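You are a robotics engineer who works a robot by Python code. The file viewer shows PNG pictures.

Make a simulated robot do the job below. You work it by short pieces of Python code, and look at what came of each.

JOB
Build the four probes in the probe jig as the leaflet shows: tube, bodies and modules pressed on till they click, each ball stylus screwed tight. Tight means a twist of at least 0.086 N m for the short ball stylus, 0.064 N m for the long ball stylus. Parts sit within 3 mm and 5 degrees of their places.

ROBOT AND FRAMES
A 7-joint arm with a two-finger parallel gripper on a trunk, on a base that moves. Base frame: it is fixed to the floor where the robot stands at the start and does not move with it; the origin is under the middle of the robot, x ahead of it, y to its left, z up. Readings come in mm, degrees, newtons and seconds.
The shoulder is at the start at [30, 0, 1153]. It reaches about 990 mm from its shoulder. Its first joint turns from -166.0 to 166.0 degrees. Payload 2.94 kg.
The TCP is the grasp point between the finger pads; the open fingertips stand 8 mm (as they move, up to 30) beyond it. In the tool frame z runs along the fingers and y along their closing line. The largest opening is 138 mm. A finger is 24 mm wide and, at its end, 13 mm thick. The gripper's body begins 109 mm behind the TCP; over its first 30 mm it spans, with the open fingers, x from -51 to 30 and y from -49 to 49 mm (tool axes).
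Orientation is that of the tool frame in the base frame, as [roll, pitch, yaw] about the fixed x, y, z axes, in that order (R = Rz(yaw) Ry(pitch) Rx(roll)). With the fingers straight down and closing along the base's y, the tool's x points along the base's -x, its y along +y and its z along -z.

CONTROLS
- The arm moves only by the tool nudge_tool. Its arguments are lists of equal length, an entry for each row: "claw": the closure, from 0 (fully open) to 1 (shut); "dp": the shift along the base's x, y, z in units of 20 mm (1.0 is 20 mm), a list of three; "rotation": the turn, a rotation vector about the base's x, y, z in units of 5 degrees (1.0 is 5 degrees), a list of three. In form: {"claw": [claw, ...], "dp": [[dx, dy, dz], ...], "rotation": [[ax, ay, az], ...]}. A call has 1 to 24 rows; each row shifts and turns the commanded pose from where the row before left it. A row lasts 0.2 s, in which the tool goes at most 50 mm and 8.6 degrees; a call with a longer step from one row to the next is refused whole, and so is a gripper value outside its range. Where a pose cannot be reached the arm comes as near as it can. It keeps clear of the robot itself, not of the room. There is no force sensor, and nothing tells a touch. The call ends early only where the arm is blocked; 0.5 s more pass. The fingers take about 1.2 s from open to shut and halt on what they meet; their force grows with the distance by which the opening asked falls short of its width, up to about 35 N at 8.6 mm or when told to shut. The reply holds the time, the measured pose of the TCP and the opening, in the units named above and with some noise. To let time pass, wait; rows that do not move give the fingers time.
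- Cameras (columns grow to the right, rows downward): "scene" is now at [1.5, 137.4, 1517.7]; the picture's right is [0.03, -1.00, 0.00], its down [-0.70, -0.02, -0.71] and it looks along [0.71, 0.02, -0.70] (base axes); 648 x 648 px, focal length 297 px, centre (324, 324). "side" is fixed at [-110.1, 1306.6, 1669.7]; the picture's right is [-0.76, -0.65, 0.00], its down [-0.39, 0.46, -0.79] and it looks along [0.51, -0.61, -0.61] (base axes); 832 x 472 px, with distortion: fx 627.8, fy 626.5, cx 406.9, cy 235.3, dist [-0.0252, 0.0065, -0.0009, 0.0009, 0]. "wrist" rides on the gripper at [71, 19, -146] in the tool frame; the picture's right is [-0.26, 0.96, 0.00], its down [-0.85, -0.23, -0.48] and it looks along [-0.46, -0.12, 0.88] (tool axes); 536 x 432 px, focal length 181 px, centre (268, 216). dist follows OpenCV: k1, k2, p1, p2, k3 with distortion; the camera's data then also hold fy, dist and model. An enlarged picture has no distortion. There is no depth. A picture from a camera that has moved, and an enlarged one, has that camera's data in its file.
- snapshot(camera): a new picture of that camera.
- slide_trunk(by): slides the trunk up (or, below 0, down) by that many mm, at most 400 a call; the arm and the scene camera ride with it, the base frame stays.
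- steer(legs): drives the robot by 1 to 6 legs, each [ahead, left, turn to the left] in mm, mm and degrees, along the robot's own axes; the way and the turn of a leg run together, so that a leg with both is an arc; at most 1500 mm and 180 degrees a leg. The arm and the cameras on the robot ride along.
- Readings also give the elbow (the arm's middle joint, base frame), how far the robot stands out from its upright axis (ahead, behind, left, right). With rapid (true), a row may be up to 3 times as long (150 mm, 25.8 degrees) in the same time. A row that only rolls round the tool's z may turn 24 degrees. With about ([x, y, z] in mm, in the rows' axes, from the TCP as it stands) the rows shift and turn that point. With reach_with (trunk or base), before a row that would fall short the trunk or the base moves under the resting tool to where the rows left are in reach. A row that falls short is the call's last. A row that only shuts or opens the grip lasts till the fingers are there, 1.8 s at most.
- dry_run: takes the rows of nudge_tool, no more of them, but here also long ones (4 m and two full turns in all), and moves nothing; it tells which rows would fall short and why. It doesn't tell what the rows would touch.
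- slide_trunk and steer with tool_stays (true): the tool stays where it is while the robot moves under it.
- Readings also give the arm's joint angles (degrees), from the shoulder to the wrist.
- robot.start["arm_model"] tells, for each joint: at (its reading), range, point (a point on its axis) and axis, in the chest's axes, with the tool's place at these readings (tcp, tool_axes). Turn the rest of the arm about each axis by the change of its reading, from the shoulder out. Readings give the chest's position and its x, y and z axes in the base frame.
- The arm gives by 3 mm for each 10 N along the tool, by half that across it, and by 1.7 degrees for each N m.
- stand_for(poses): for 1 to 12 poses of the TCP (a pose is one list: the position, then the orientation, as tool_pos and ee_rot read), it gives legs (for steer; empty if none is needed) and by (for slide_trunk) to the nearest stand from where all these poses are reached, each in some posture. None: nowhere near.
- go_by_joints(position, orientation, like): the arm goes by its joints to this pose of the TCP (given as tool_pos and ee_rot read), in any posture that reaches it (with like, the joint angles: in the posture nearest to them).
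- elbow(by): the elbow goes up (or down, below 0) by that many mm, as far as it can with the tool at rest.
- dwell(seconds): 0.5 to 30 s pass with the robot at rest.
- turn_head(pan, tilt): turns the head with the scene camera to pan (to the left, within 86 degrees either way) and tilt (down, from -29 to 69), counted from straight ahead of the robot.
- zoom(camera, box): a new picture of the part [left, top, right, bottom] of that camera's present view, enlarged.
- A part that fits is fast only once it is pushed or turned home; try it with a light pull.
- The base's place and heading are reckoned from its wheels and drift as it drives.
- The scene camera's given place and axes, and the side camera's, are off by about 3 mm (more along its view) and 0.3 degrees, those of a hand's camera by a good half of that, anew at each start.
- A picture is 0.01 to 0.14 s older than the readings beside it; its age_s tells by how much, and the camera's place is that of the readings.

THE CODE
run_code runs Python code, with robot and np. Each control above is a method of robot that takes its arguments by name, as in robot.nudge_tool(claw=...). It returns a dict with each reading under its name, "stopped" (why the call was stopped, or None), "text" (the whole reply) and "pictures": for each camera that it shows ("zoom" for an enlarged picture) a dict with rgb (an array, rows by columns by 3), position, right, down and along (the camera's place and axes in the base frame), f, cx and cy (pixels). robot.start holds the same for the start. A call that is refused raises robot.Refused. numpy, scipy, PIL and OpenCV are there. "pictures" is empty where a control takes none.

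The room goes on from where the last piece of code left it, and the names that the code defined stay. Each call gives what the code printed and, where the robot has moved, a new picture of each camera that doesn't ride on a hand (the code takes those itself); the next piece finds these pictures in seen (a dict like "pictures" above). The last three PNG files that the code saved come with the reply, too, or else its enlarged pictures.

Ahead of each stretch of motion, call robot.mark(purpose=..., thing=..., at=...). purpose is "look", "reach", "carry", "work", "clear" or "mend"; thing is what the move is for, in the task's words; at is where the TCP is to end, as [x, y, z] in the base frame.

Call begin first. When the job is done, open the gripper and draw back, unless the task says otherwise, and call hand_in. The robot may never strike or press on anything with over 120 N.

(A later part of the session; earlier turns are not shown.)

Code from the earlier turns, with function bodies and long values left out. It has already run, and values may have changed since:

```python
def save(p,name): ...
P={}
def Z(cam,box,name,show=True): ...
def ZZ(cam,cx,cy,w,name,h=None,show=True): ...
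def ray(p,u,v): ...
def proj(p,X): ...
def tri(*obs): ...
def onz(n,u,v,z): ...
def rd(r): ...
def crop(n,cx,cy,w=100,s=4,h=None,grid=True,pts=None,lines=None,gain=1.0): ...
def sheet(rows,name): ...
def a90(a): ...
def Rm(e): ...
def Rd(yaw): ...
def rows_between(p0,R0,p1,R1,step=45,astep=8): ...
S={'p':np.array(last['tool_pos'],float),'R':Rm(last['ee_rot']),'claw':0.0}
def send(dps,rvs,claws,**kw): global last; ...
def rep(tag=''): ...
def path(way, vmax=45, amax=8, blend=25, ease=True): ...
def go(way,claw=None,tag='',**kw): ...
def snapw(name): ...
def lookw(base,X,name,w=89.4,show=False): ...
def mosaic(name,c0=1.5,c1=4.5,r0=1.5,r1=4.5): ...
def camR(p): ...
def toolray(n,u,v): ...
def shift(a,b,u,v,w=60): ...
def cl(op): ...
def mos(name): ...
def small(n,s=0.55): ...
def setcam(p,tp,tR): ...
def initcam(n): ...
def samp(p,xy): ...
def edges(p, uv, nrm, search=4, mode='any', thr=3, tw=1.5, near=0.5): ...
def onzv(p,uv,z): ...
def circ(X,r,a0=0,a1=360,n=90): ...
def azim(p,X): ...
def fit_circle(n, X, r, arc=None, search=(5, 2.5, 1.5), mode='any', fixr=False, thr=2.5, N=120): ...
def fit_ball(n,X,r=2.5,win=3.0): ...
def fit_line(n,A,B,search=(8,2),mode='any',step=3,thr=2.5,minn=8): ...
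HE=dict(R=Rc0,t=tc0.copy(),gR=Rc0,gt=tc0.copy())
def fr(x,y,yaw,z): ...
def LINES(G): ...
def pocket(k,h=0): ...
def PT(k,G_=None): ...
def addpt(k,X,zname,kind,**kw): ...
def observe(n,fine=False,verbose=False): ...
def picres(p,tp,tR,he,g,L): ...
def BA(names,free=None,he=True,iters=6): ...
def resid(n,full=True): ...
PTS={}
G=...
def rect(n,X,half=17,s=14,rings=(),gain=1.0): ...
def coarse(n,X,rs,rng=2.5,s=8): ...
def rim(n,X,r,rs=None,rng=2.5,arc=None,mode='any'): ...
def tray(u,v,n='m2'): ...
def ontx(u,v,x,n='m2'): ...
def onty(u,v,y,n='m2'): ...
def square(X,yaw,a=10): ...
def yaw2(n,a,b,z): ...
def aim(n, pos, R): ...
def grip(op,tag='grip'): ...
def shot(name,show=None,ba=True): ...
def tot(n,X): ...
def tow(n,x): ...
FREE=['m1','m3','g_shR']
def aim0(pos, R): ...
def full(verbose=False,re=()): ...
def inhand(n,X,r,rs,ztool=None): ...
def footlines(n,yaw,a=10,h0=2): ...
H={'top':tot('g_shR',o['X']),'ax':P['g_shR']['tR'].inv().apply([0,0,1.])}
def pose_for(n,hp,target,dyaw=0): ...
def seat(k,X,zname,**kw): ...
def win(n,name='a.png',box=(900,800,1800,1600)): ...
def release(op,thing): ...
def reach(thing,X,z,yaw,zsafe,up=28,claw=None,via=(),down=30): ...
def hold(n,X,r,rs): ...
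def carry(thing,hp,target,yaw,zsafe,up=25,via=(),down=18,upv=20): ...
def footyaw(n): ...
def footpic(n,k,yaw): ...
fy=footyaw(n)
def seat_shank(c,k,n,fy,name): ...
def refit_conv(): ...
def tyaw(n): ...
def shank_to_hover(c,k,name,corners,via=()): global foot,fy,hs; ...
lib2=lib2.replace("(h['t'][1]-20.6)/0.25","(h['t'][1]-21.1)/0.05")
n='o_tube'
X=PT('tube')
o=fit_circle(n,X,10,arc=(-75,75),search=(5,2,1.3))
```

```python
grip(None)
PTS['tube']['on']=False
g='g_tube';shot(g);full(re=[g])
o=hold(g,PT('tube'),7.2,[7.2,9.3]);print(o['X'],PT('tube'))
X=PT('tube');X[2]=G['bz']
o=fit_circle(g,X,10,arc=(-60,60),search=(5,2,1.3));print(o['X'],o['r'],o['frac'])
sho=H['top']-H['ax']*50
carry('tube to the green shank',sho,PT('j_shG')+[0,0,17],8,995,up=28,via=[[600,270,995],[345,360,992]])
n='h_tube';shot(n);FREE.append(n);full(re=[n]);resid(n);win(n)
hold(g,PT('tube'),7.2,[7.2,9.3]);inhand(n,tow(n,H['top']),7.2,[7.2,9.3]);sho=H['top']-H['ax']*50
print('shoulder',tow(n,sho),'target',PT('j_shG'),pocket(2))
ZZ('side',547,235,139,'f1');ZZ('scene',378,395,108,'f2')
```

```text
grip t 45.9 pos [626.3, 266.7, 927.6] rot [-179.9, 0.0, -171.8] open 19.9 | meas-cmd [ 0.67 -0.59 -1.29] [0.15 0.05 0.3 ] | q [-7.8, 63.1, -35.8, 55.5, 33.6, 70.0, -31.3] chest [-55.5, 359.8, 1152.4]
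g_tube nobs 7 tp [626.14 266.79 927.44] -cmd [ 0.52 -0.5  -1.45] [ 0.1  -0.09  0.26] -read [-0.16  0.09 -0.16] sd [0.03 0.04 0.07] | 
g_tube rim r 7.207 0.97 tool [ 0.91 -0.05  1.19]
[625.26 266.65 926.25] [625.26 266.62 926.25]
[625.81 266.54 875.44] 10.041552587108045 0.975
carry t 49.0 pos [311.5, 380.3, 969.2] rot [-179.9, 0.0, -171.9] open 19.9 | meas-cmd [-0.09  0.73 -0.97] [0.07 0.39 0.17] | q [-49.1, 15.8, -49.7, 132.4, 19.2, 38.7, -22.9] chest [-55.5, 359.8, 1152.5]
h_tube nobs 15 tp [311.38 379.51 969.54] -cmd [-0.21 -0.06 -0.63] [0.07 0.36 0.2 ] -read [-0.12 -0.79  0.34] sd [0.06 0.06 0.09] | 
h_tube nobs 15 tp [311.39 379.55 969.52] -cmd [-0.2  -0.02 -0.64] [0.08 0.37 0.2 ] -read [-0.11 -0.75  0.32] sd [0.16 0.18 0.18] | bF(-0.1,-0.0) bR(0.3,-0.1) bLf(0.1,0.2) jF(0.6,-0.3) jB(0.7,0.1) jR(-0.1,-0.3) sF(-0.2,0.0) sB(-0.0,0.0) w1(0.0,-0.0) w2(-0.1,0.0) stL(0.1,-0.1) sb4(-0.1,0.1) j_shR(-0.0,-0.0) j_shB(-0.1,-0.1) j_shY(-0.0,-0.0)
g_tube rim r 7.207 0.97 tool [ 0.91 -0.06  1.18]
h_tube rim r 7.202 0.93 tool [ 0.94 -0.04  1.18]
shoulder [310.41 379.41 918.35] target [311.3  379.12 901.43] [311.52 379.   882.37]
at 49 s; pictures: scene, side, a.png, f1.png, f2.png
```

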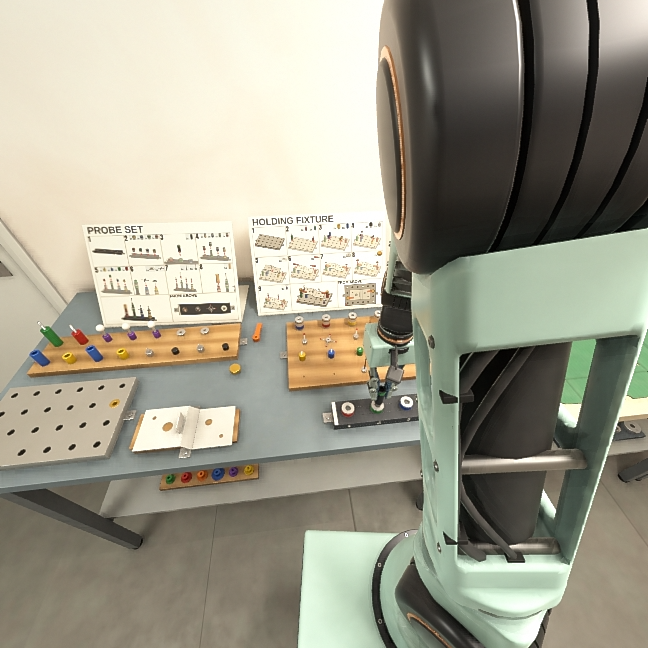

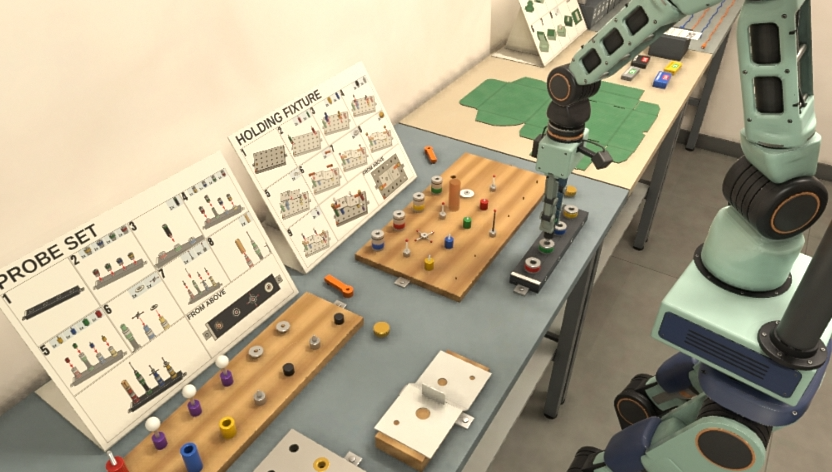

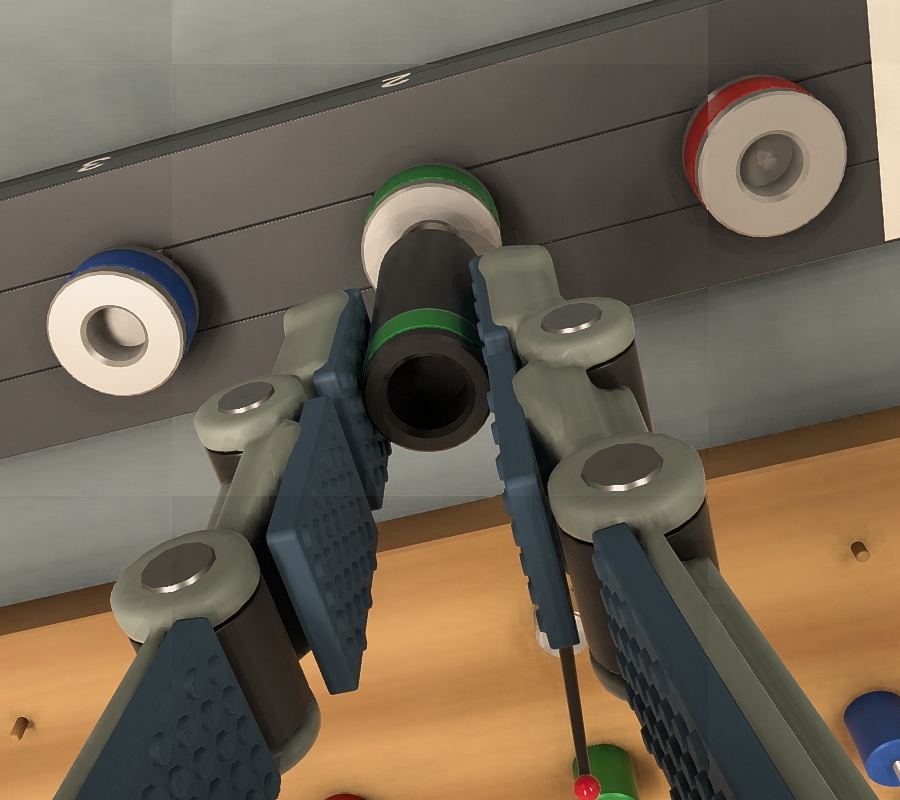

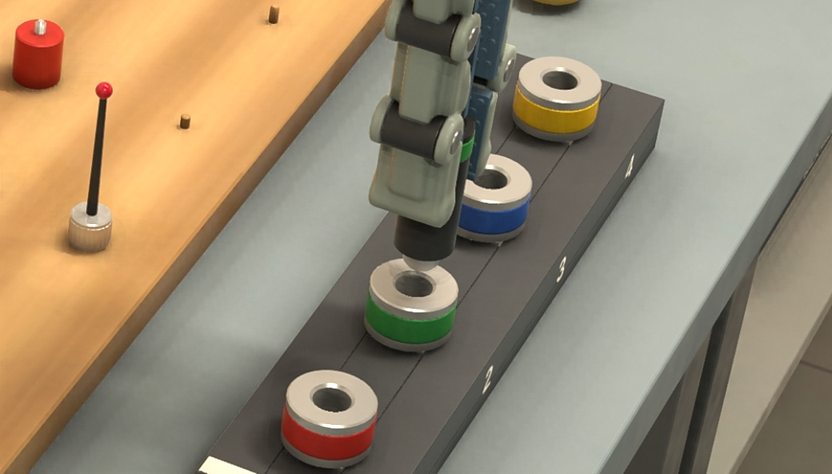

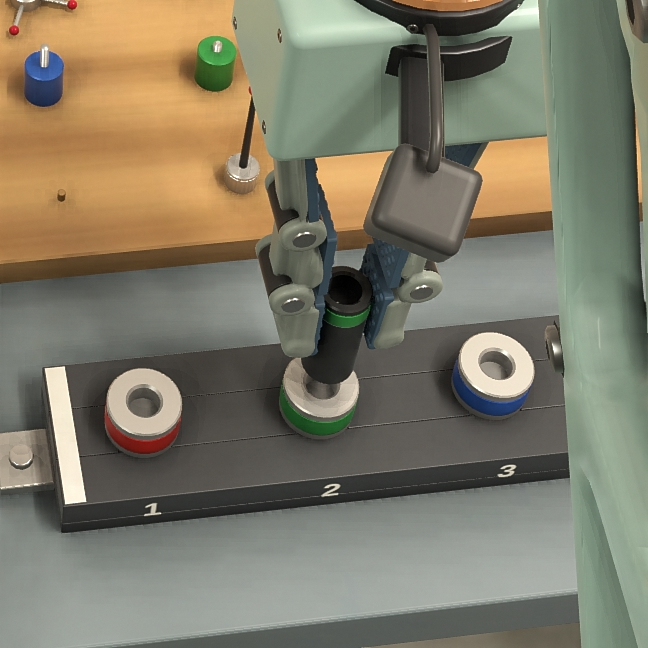

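```python
def status(m,n,L,T):
    # m: picture now, n: free-air picture above, L: length top-to-shoulder, T: seat
    p=P[m];e=(p['tp']-p['cp'])-(P[n]['tp']-P[n]['cp'])
    o=rim(m,tow(m,H['top']),H['r'],H['rs']);x=tot(m,o['X'])
    # a slip along the fingers shows as an apparent shift in x
    slip=(H['top'][0]-x[0])/((HE['t'][0]-H['top'][0])/(H['top'][2]-HE['t'][2]))
    top=tow(m,H['top'])[2]+slip
    print(m,'force ~%.1f N'%(e[2]/0.3),'side',e[:2],'slip %.2f'%slip,'dy %.2f r %.3f'%(x[1]-H['top'][1],o['r']),'top z %.2f gap %.2f'%(top,top-L-T[2]))
    return top-L-T[2]
T=PT('j_shG')
a=aim(n,*pose_for(n,sho,T+[0,0,12]));b=aim(n,*pose_for(n,sho,T+[0,0,-3]))
robot.mark(purpose='work',thing='press the tube into the green shank',at=(b[0]+[0,0,3]).round(1).tolist())
go([(*a,3),(*b,4)],tag='press')
PTS['j_shG']['on']=False
m='p1_tube';shot(m);status(m,n,50,T);win(m)
ZZ('side',547,235,139,'f1');ZZ('scene',378,395,108,'f2')
```

```text
press t 50.5 pos [312.8, 377.6, 952.4] rot [-180.0, 0.0, -171.9] open 19.9 | meas-cmd [ 0.42 -1.73  2.15] [0.22 0.52 0.17] | q [-45.8, 18.7, -46.7, 132.8, 23.0, 36.3, -26.5] chest [-57.4, 359.3, 1153.0]
p1_tube nobs 14 tp [312.9  378.87 952.7 ] -cmd [ 0.52 -0.46  2.45] [0.19 0.44 0.22] -read [0.1  1.27 0.3 ] sd [0.05 0.05 0.07] | 
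p1_tube force ~10.3 N side [ 0.71 -0.44] slip -0.06 dy 0.02 r 7.202 top z 951.46 gap 0.03
at 51 s; pictures: scene, side, a.png, f1.png, f2.png
```

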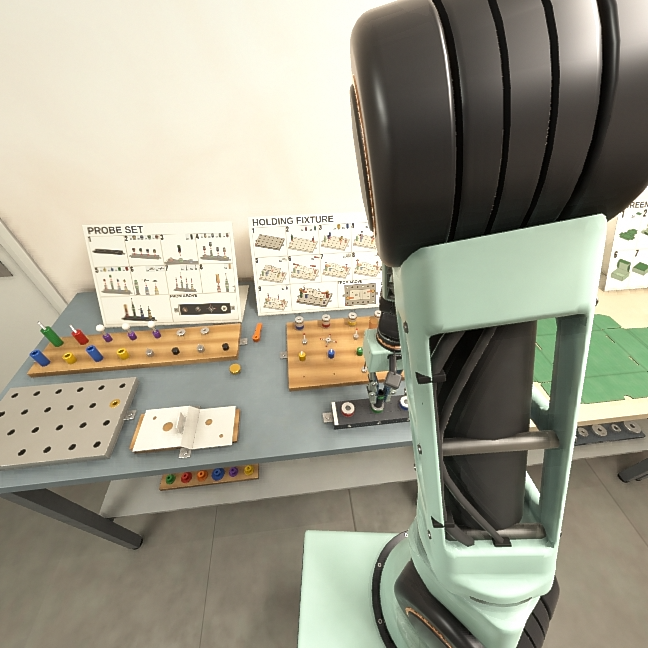

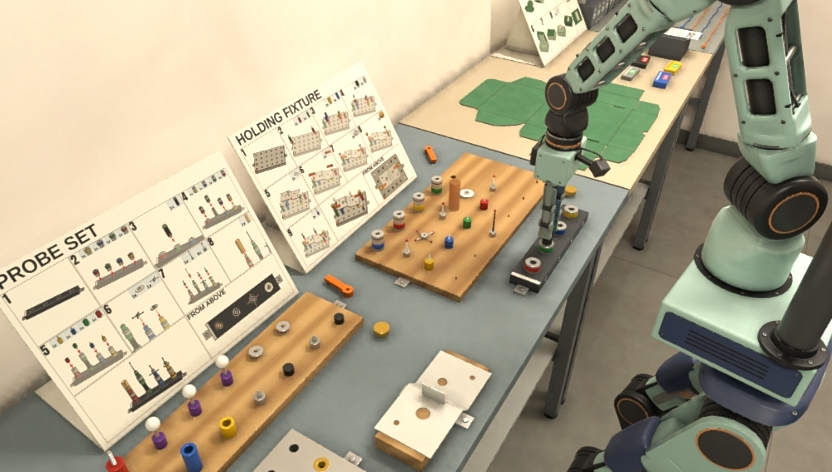

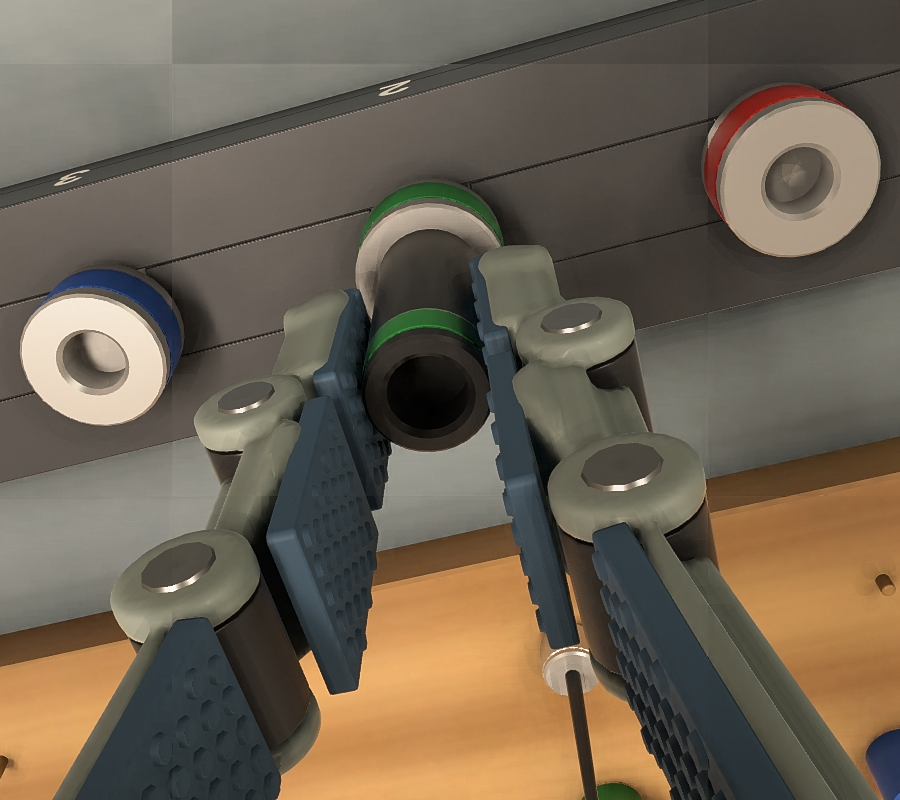

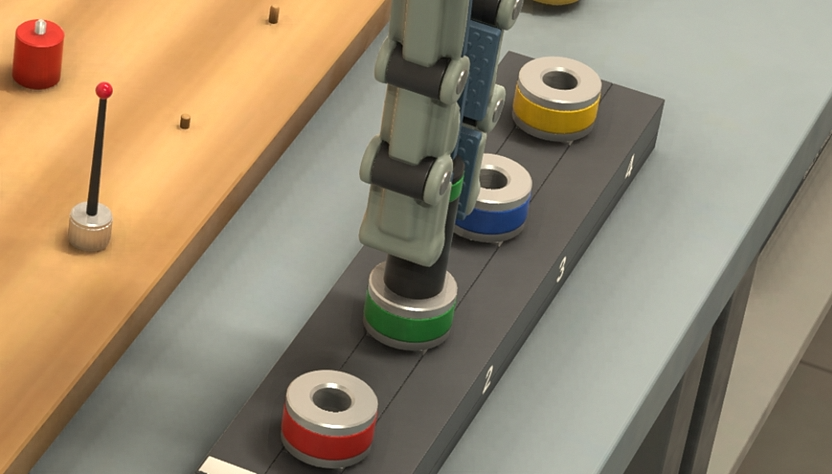

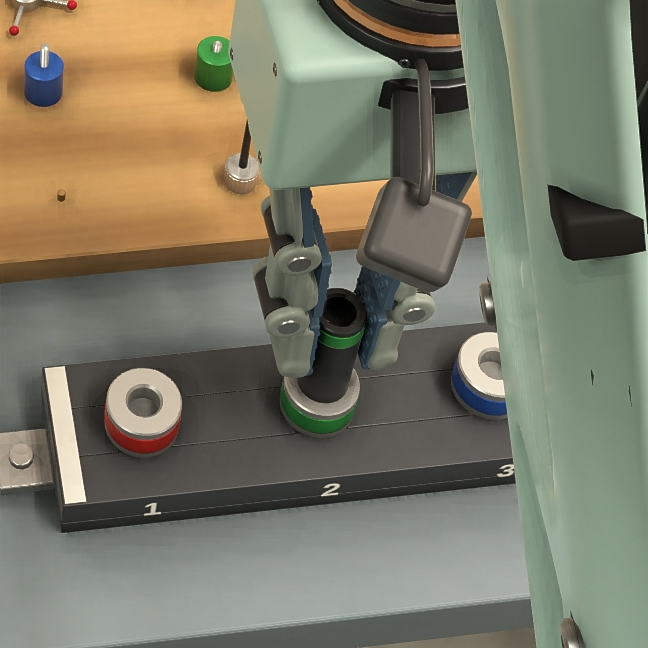

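```python
go([(S['p']+[-0.3,0.2,-5],None,2.5)],tag='press')
m='p2_tube';shot(m);status(m,n,50,T);win(m)
ZZ('side',547,235,139,'f1')
```

```text
press t 51.3 pos [312.8, 377.5, 952.3] rot [-180.0, 0.0, -171.9] open 19.9 | meas-cmd [ 0.72 -2.03  7.05] [0.22 0.52 0.17] | q [-45.5, 18.9, -46.5, 132.6, 23.2, 36.4, -26.7] chest [-58.2, 359.2, 1152.9]
p2_tube nobs 14 tp [312.93 378.79 952.65] -cmd [ 0.85 -0.74  7.39] [0.25 0.44 0.22] -read [0.13 1.29 0.35] sd [0.05 0.05 0.07] | 
p2_tube force ~26.8 N side [ 1.05 -0.72] slip -0.06 dy 0.03 r 7.202 top z 951.41 gap -0.02
at 51 s; pictures: scene, side, a.png, f1.png
```

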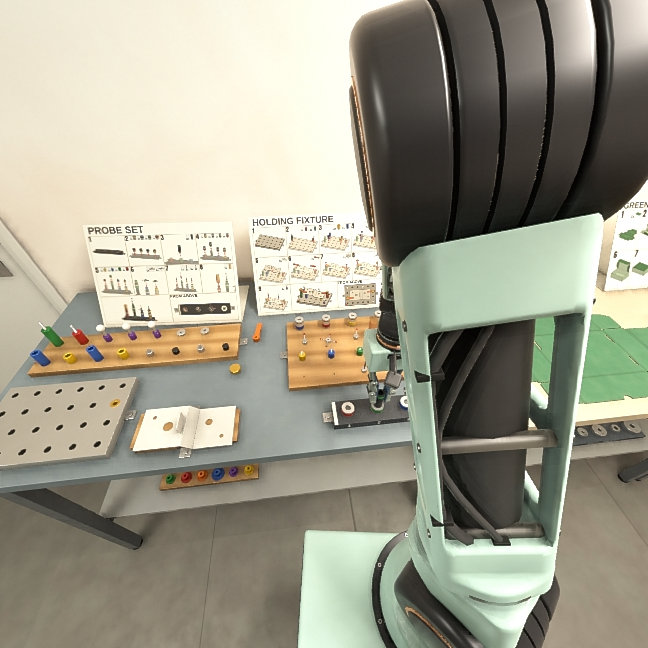

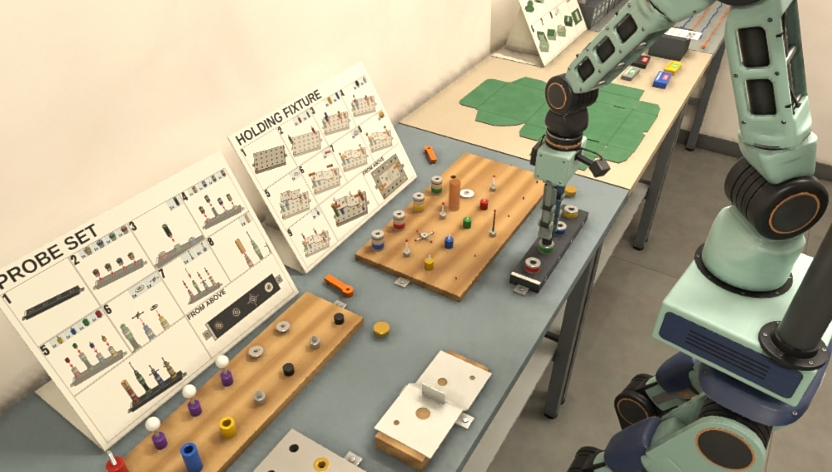

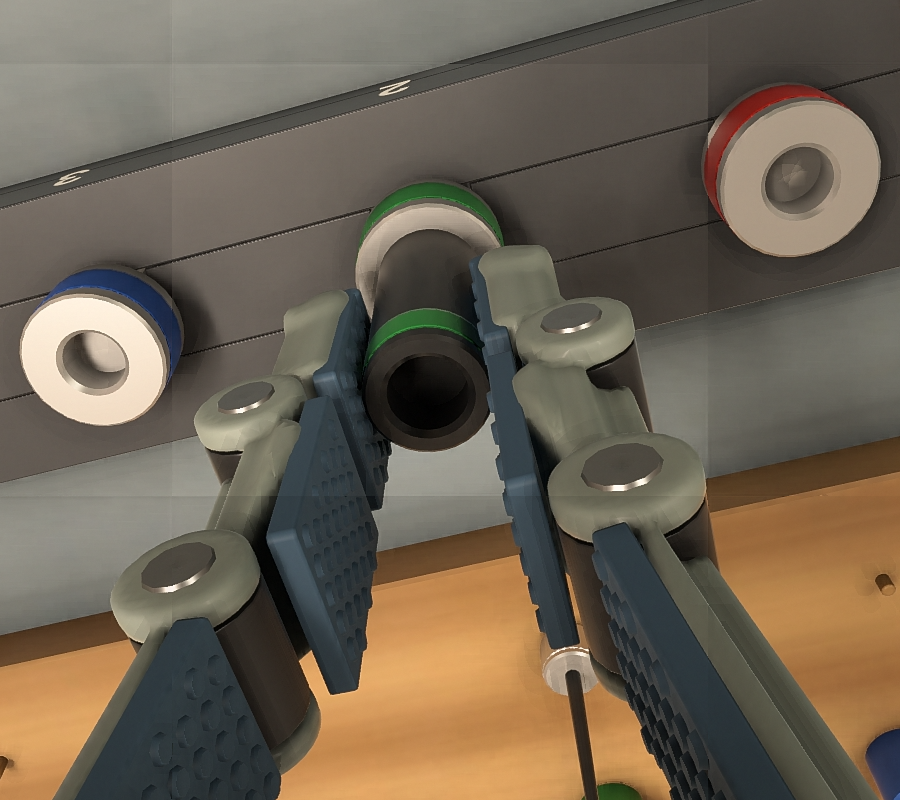

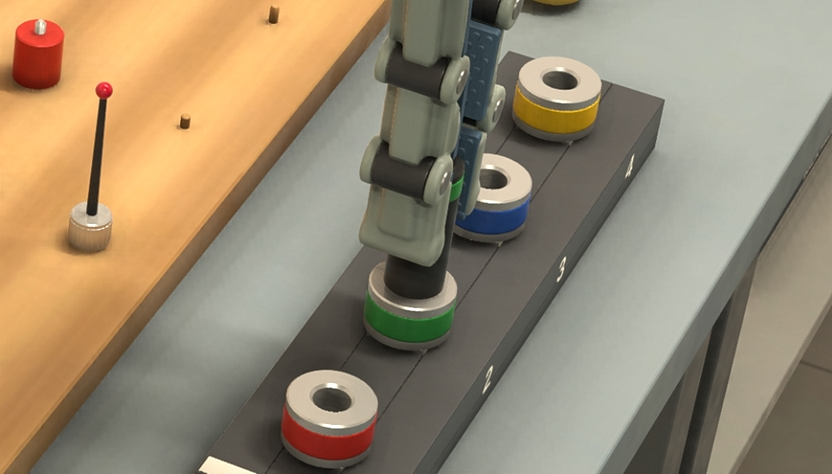

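```python
robot.mark(purpose='work',thing='light pull on the tube',at=[312.5,379,955.7])
go([(S['p']+[0,0,11],None,5.5)],tag='pull')
m='u_tube';shot(m);status(m,n,50,T);win(m)
ZZ('side',547,235,139,'f1')
def bandpos(m,ref,X,r):
    # shift of the near band edge of the part below, in the picture
    u,v=proj(P[ref],X);return shift(ref,m,int(u),int(v),14)
print('shank edge shift in hand picture',shift('p2_tube','u_tube',1330,1000,16),'jig shift',shift('p2_tube','u_tube',1293,888,20))
```

```text
pull t 52.1 pos [312.2, 379.6, 954.6] rot [-179.9, 0.0, -171.8] open 19.9 | meas-cmd [ 0.12  0.07 -1.65] [0.12 0.5  0.27] | q [-46.3, 18.0, -47.1, 132.8, 22.0, 36.7, -25.6] chest [-55.9, 359.3, 1153.2]
u_tube nobs 15 tp [312.64 378.92 955.26] -cmd [ 0.56 -0.61 -1.  ] [0.14 0.46 0.25] -read [ 0.44 -0.68  0.66] sd [0.05 0.05 0.07] | 
u_tube force ~-1.2 N side [ 0.76 -0.6 ] slip -0.06 dy 0.03 r 7.203 top z 954.02 gap 2.59
shank edge shift in hand picture [-0.08 -0.  ] jig shift [ 0.95 -1.  ]
at 52 s; pictures: scene, side, a.png, f1.png
```

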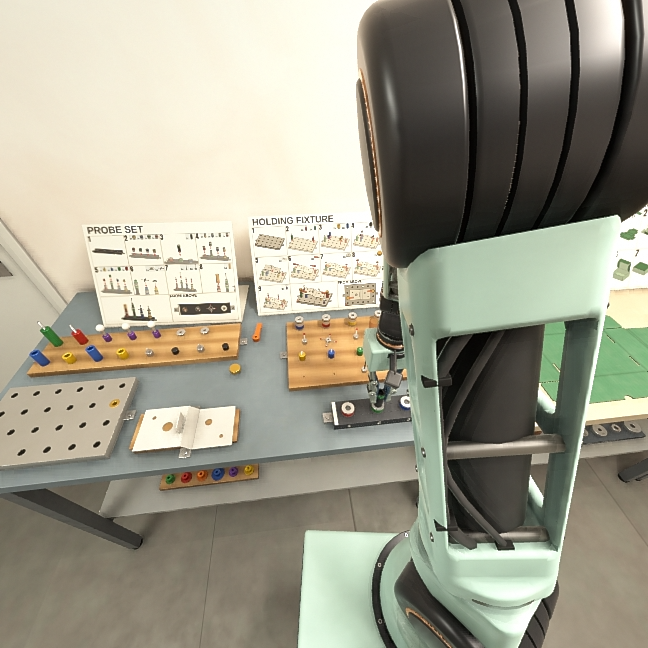

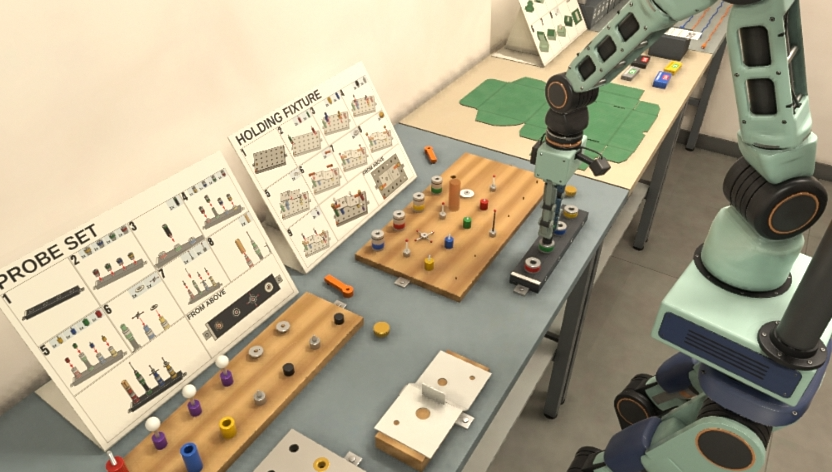

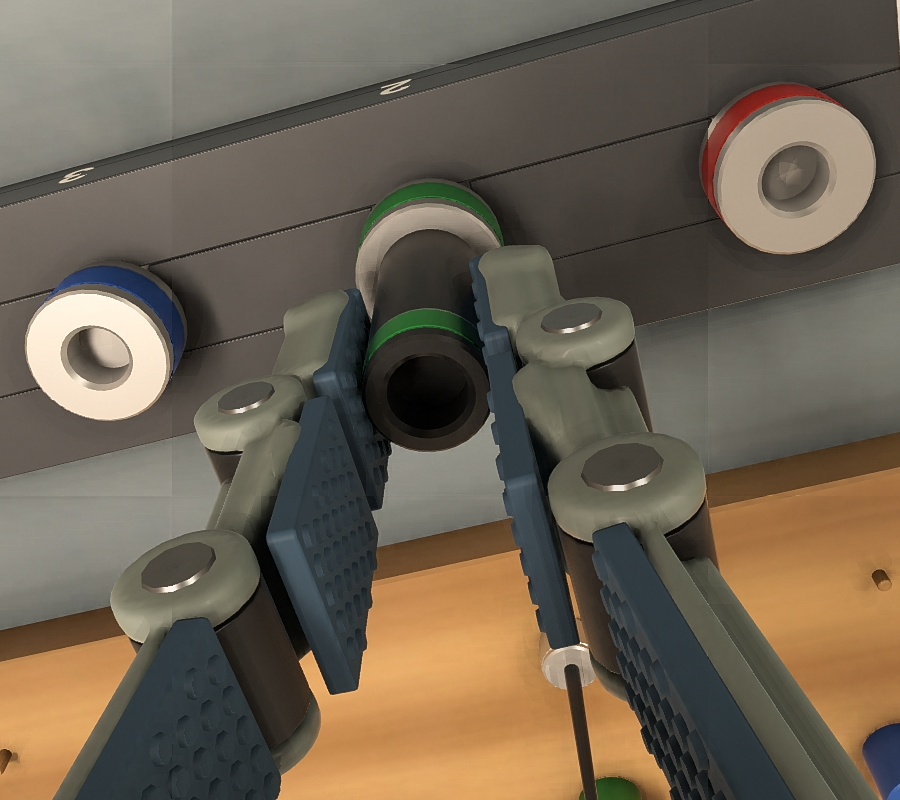

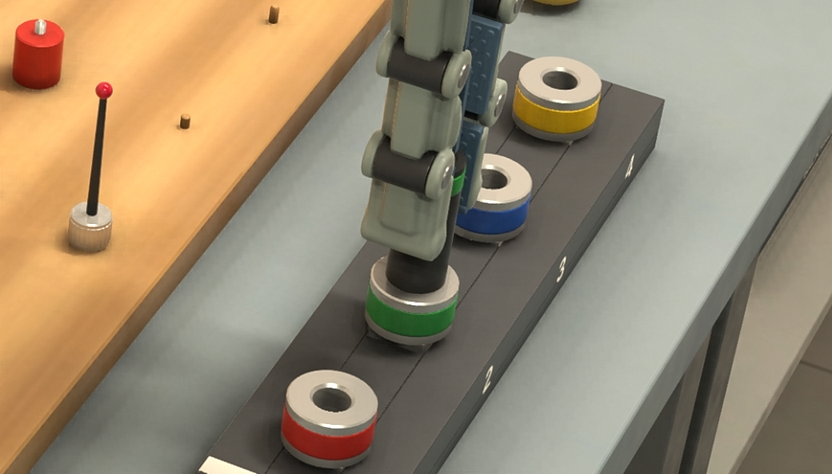

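```python
robot.mark(purpose='work',thing='set the green probe back in its pocket',at=[312.5,379,952.6])
go([(S['p']+[0,0,-3.2],None,3.2)],tag='down')
release(40,'tube')
seat('j_tube',[311.7,379,951.45],'z_jtube',r=7.2,rs=[7.2,9.3])
def around(k,name,z,yaw,zsafe,up,via=(),claw=None,down=32):
    reach(name,PT(k),z,yaw,zsafe,up=up,via=via,claw=claw,down=down)
    n='o_'+k;shot(n);win(n);FREE.append(n);full(re=[n]);resid(n)
    print(PT(k),'in tool',tot(n,PT(k)));return n
n=around('boR','red body',918,8,985,32,via=[[340,391,990],[470,450,985],[570,494,962]])
```

```text
down t 52.6 pos [312.6, 378.6, 952.7] rot [-179.9, 0.0, -171.9] open 19.9 | meas-cmd [ 0.52 -0.93 -0.35] [0.12 0.5  0.17] | q [-45.8, 18.5, -46.6, 132.8, 22.6, 36.3, -26.1] chest [-55.9, 359.4, 1153.4]
release t 53.4 pos [312.6, 378.6, 952.8] rot [-179.9, 0.0, -171.9] open 40.9 | meas-cmd [ 0.52 -0.93 -0.25] [0.12 0.5  0.17] | q [-45.8, 18.4, -46.6, 132.9, 22.6, 36.3, -26.1] chest [-55.9, 359.3, 1153.4]
reach t 56.4 pos [590.8, 503.9, 918.3] rot [-179.9, 0.0, -171.9] open 40.9 | meas-cmd [-0.73 -0.78 -0.52] [0.04 0.16 0.2 ] | q [-31.2, 59.5, -35.3, 64.7, 33.1, 65.1, -12.1] chest [-57.1, 360.0, 1152.7]
o_boR nobs 12 tp [592.56 504.23 918.11] -cmd [ 1.02 -0.45 -0.72] [0.11 0.07 0.19] -read [ 1.76  0.33 -0.19] sd [0.04 0.04 0.07] | 
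o_boR nobs 12 tp [592.19 504.23 918.09] -cmd [ 0.65 -0.45 -0.73] [0.09 0.14 0.22] -read [ 1.39  0.33 -0.21] sd [0.21 0.2  0.17] | bB(-0.3,0.1) bLf(0.3,0.1) boR(-0.0,0.0) boG(-0.0,-0.0) boB(0.0,0.0) boY(0.1,-0.2) stB(0.0,0.0) stC(0.0,0.0) sb1(0.0,0.0) sb2(0.0,0.0) sb3(-0.0,0.1) sb4(-0.1,-0.0)
[591.66 504.31 914.28] in tool [0.51 0.15 3.81]
at 56 s; pictures: scene, side, a.png
```

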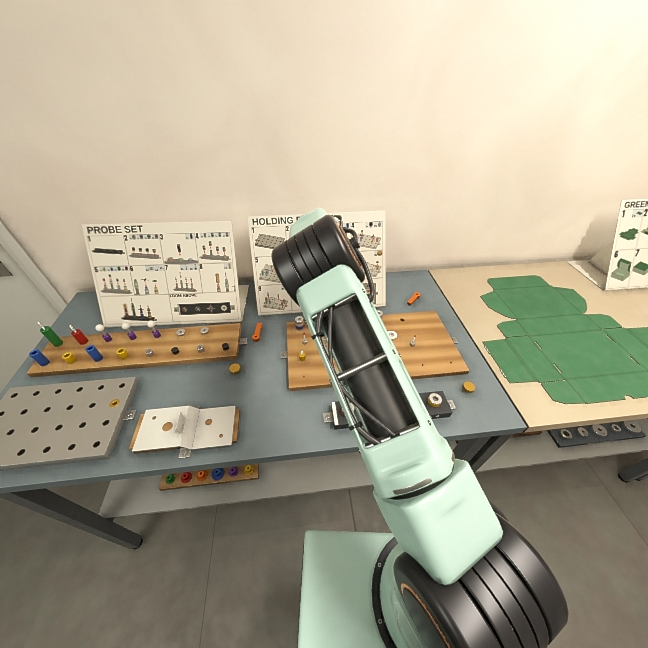

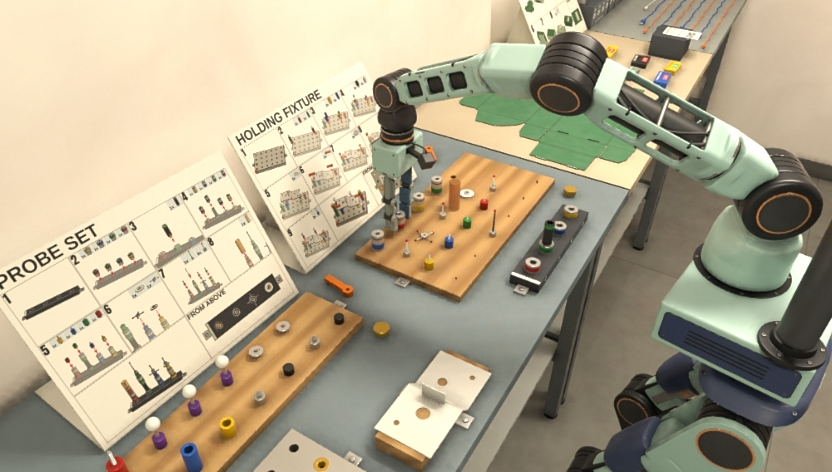

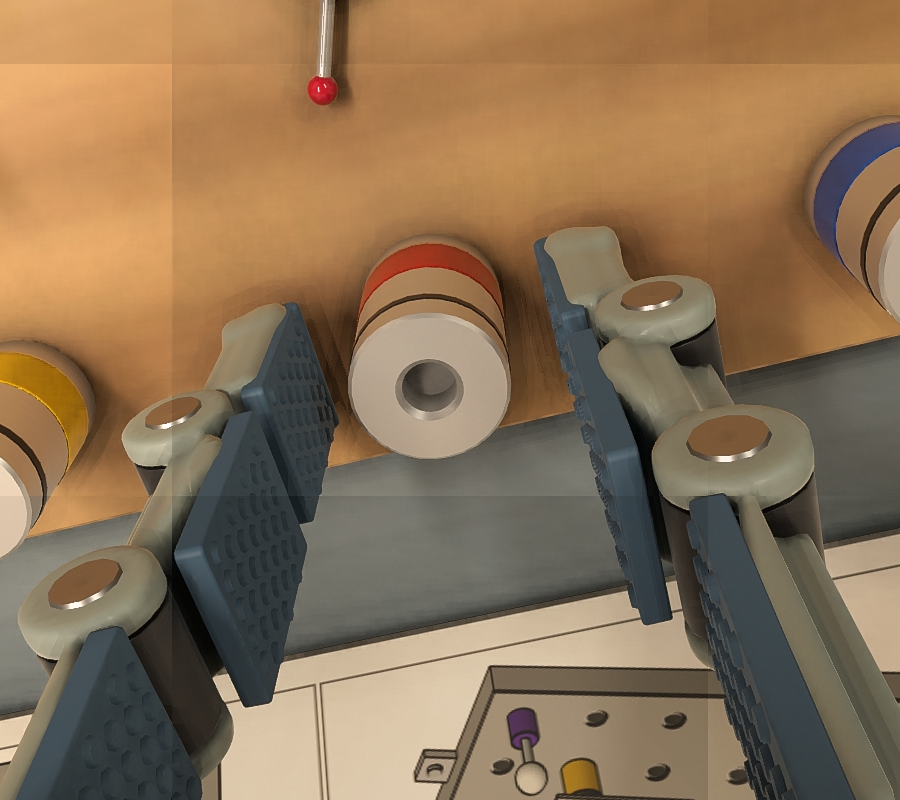

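```python
def take(k,op=None):
    grip(op);PTS[k]['on']=False
    g='g_'+k;shot(g);full(re=[g])
    o=hold(g,PT(k),PTS[k]['r'],PTS[k]['rs']);print('moved by',o['X']-PT(k));H['k']=k
def rehold(n):
    k=H['k'];hold(H['g'],PT(k),PTS[k]['r'],PTS[k]['rs']);H['k']=k
    o=inhand(n,tow(n,H['top']),H['r'],H['rs'])
def bring(name,L,tk,via,hov=16,yaw=8,up=26):
    global sho
    sho=H['top']-H['ax']*L
    carry(name,sho,PT(tk)+[0,0,hov],yaw,0,up=up,via=via)
    n='h_'+H['k'];shot(n);FREE.append(n);full(re=[n]);resid(n);win(n)
    rehold(n);sho=H['top']-H['ax']*L
    print('shoulder',tow(n,sho),'target',PT(tk),'off',tow(n,sho)-PT(tk));return n
take('boR')
n=bring('red body to the red shank',38,'j_shR',[[568,500,975],[330,454,980]])
ZZ('side',533,250,139,'f1')
```

```text
grip t 57.1 pos [590.7, 503.9, 918.4] rot [-179.9, 0.0, -171.9] open 25.0 | meas-cmd [-0.83 -0.78 -0.42] [0.04 0.16 0.2 ] | q [-31.2, 59.5, -35.3, 64.7, 33.1, 65.1, -12.1] chest [-57.2, 359.9, 1152.7]
g_boR nobs 11 tp [592.15 504.26 918.18] -cmd [ 0.62 -0.42 -0.64] [0.09 0.12 0.22] -read [ 1.45  0.36 -0.22] sd [0.02 0.03 0.05] | 
g_boR rim r 5.219 0.98 tool [ 0.53 -0.    3.89]
moved by [-0.04 -0.15  0.  ]
carry t 60.0 pos [302.6, 448.0, 959.4] rot [-179.9, -0.1, -171.9] open 25.0 | meas-cmd [ 1.02 -0.29 -0.36] [0.08 0.44 0.07] | q [-59.0, 17.7, -48.1, 132.3, 21.5, 37.5, -13.4] chest [-57.0, 360.0, 1153.1]
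h_boR nobs 15 tp [302.64 447.72 959.16] -cmd [ 1.06 -0.57 -0.6 ] [0.11 0.38 0.1 ] -read [ 0.04 -0.28 -0.24] sd [0.07 0.05 0.1 ] | 
h_boR nobs 15 tp [302.64 447.72 959.16] -cmd [ 1.06 -0.57 -0.6 ] [0.11 0.38 0.1 ] -read [ 0.04 -0.28 -0.24] sd [0.15 0.15 0.17] | bF(-0.3,0.2) bR(0.2,0.0) bLf(-0.3,0.4) jF(0.5,-0.1) jB(0.5,0.5) jR(-0.4,-0.5) sF(-0.2,-0.1) sB(-0.1,0.1) w1(0.3,-0.5) w2(0.2,0.3) stL(-0.2,0.0) sb3(-0.1,-0.0) j_shB(-0.0,-0.1) j_shY(0.1,-0.0) j_tube(-0.0,-0.0)
g_boR rim r 5.219 0.98 tool [ 0.53 -0.    3.89]
h_boR rim r 5.216 1.0 tool [0.55 0.01 3.89]
shoulder [302.07 447.63 917.26] target [301.52 447.84 901.49] off [ 0.55 -0.21 15.77]
at 60 s; pictures: scene, side, a.png, f1.png
```

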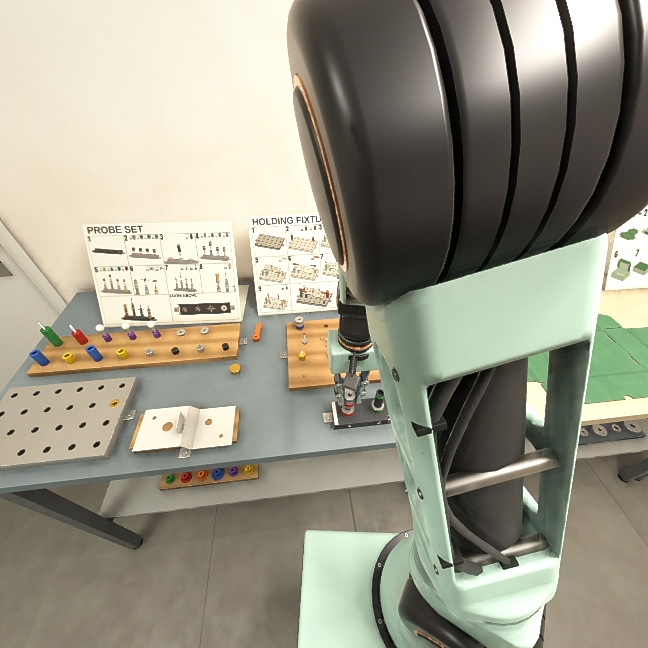

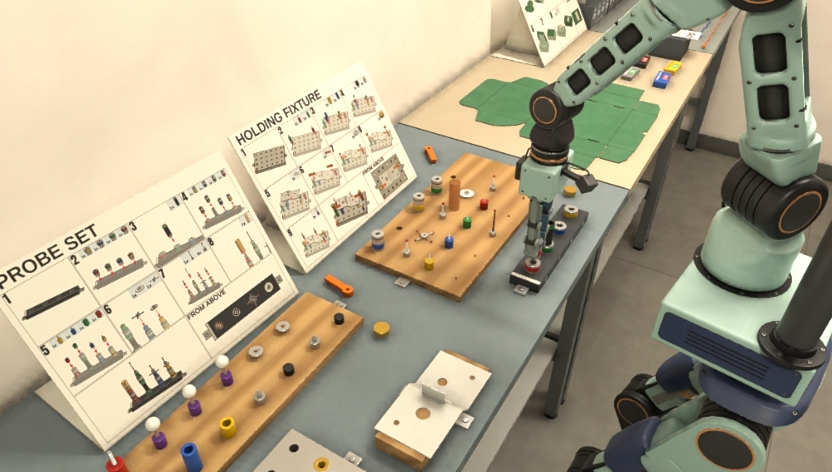

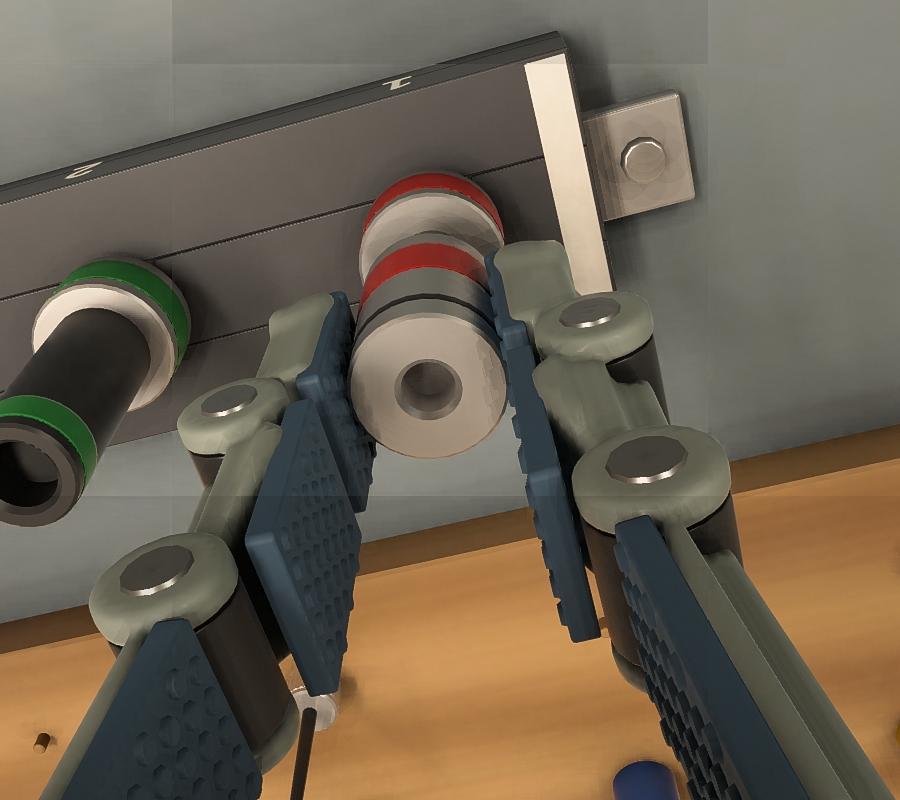

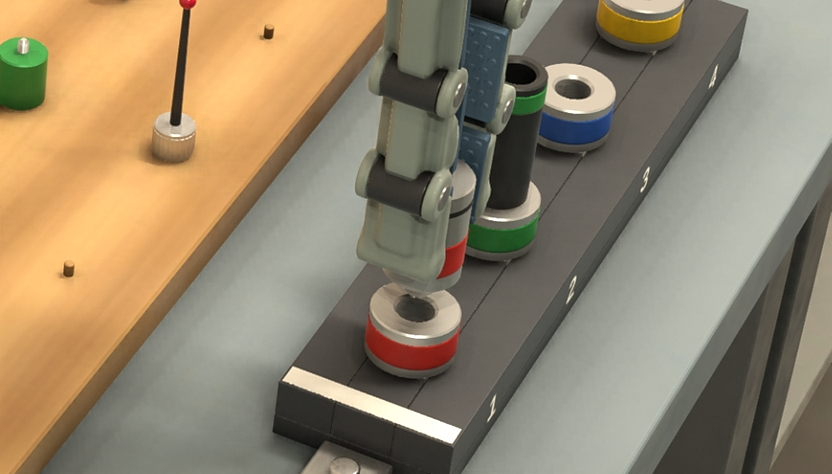

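```python
def sidez(X,name='f1'):
    d=P['d0'];u,v=proj(d,X);return ZZ('side',float(np.clip(u,70,762)),float(np.clip(v,40,432)),139,name)
def press(name,n,L,tk,shank,spig=10,depth=8):
    k=H['k'];T=PT(tk)
    a=aim(n,*pose_for(n,sho,T+[0,0,spig+2]));b=aim(n,*pose_for(n,sho,T+[0,0,0.5]));c=aim(n,*pose_for(n,sho,T+[0,0,-depth]))
    robot.mark(purpose='work',thing='press the %s home'%name,at=(b[0]+[0,0,-0.5]).round(1).tolist())
    go([(*a,3),(*b,5),(*c,3.5)],tag='press');PTS[tk]['on']=False
    m='p_'+k;shot(m);gap=status(m,n,L,T);win(m)
    if abs(gap)>0.5: sidez(T);return False
    robot.mark(purpose='work',thing='light pull on the '+name,at=(b[0]+[0,0,2.5]).round(1).tolist())
    go([(S['p']+[0,0,depth+3],None,5.5)],tag='pull')
    u_='u_'+k;shot(u_);status(u_,n,L,T)
    X=PT(shank);az=np.radians(azim(P[m],X));u,v=proj(P[m],X+[14.8*np.cos(az),14.8*np.sin(az),-3])
    print('shank shift in the hand picture',shift(m,u_,int(u),int(v),9),'if it had stayed',proj(P[u_],X+[14.8*np.cos(az),14.8*np.sin(az),-3])-[u,v])
    sheet([[crop(m,u,v+40,220,3),crop(u_,u,v+40,220,3)]],'sh.png');sidez(X+[0,0,15])
    return True
press('red body',n,38,'j_shR','j_shR')
```

```text
press t 61.6 pos [301.5, 448.7, 942.6] rot [-180.0, 0.0, -171.9] open 25.0 | meas-cmd [0.52 0.21 6.61] [0.17 0.42 0.07] | q [-56.0, 20.3, -45.1, 132.8, 25.0, 35.3, -16.5] chest [-59.3, 358.9, 1154.3]
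p_boR nobs 13 tp [302.19 448.03 943.37] -cmd [ 1.21 -0.46  7.38] [0.2  0.45 0.11] -read [ 0.69 -0.67  0.77] sd [0.05 0.04 0.08] | 
p_boR force ~26.6 N side [0.15 0.11] slip -0.03 dy 0.01 r 5.215 top z 939.45 gap -0.04
pull t 62.5 pos [302.2, 448.2, 945.7] rot [-179.9, 0.0, -171.9] open 25.0 | meas-cmd [ 1.22 -0.29 -1.29] [0.08 0.41 0.07] | q [-56.7, 19.5, -45.7, 132.9, 24.0, 35.5, -15.5] chest [-56.7, 359.6, 1151.5]
u_boR nobs 13 tp [302.19 448.17 945.94] -cmd [ 1.2  -0.32 -1.05] [0.14 0.42 0.1 ] -read [-0.01 -0.03  0.24] sd [0.06 0.04 0.08] | 
u_boR force ~-1.5 N side [0.14 0.25] slip -0.03 dy 0.01 r 5.217 top z 942.02 gap 2.53
shank shift in the hand picture [0.13 0.01] if it had stayed [-0.43 -4.27]
at 62 s; pictures: scene, side, a.png, sh.png, f1.png
```

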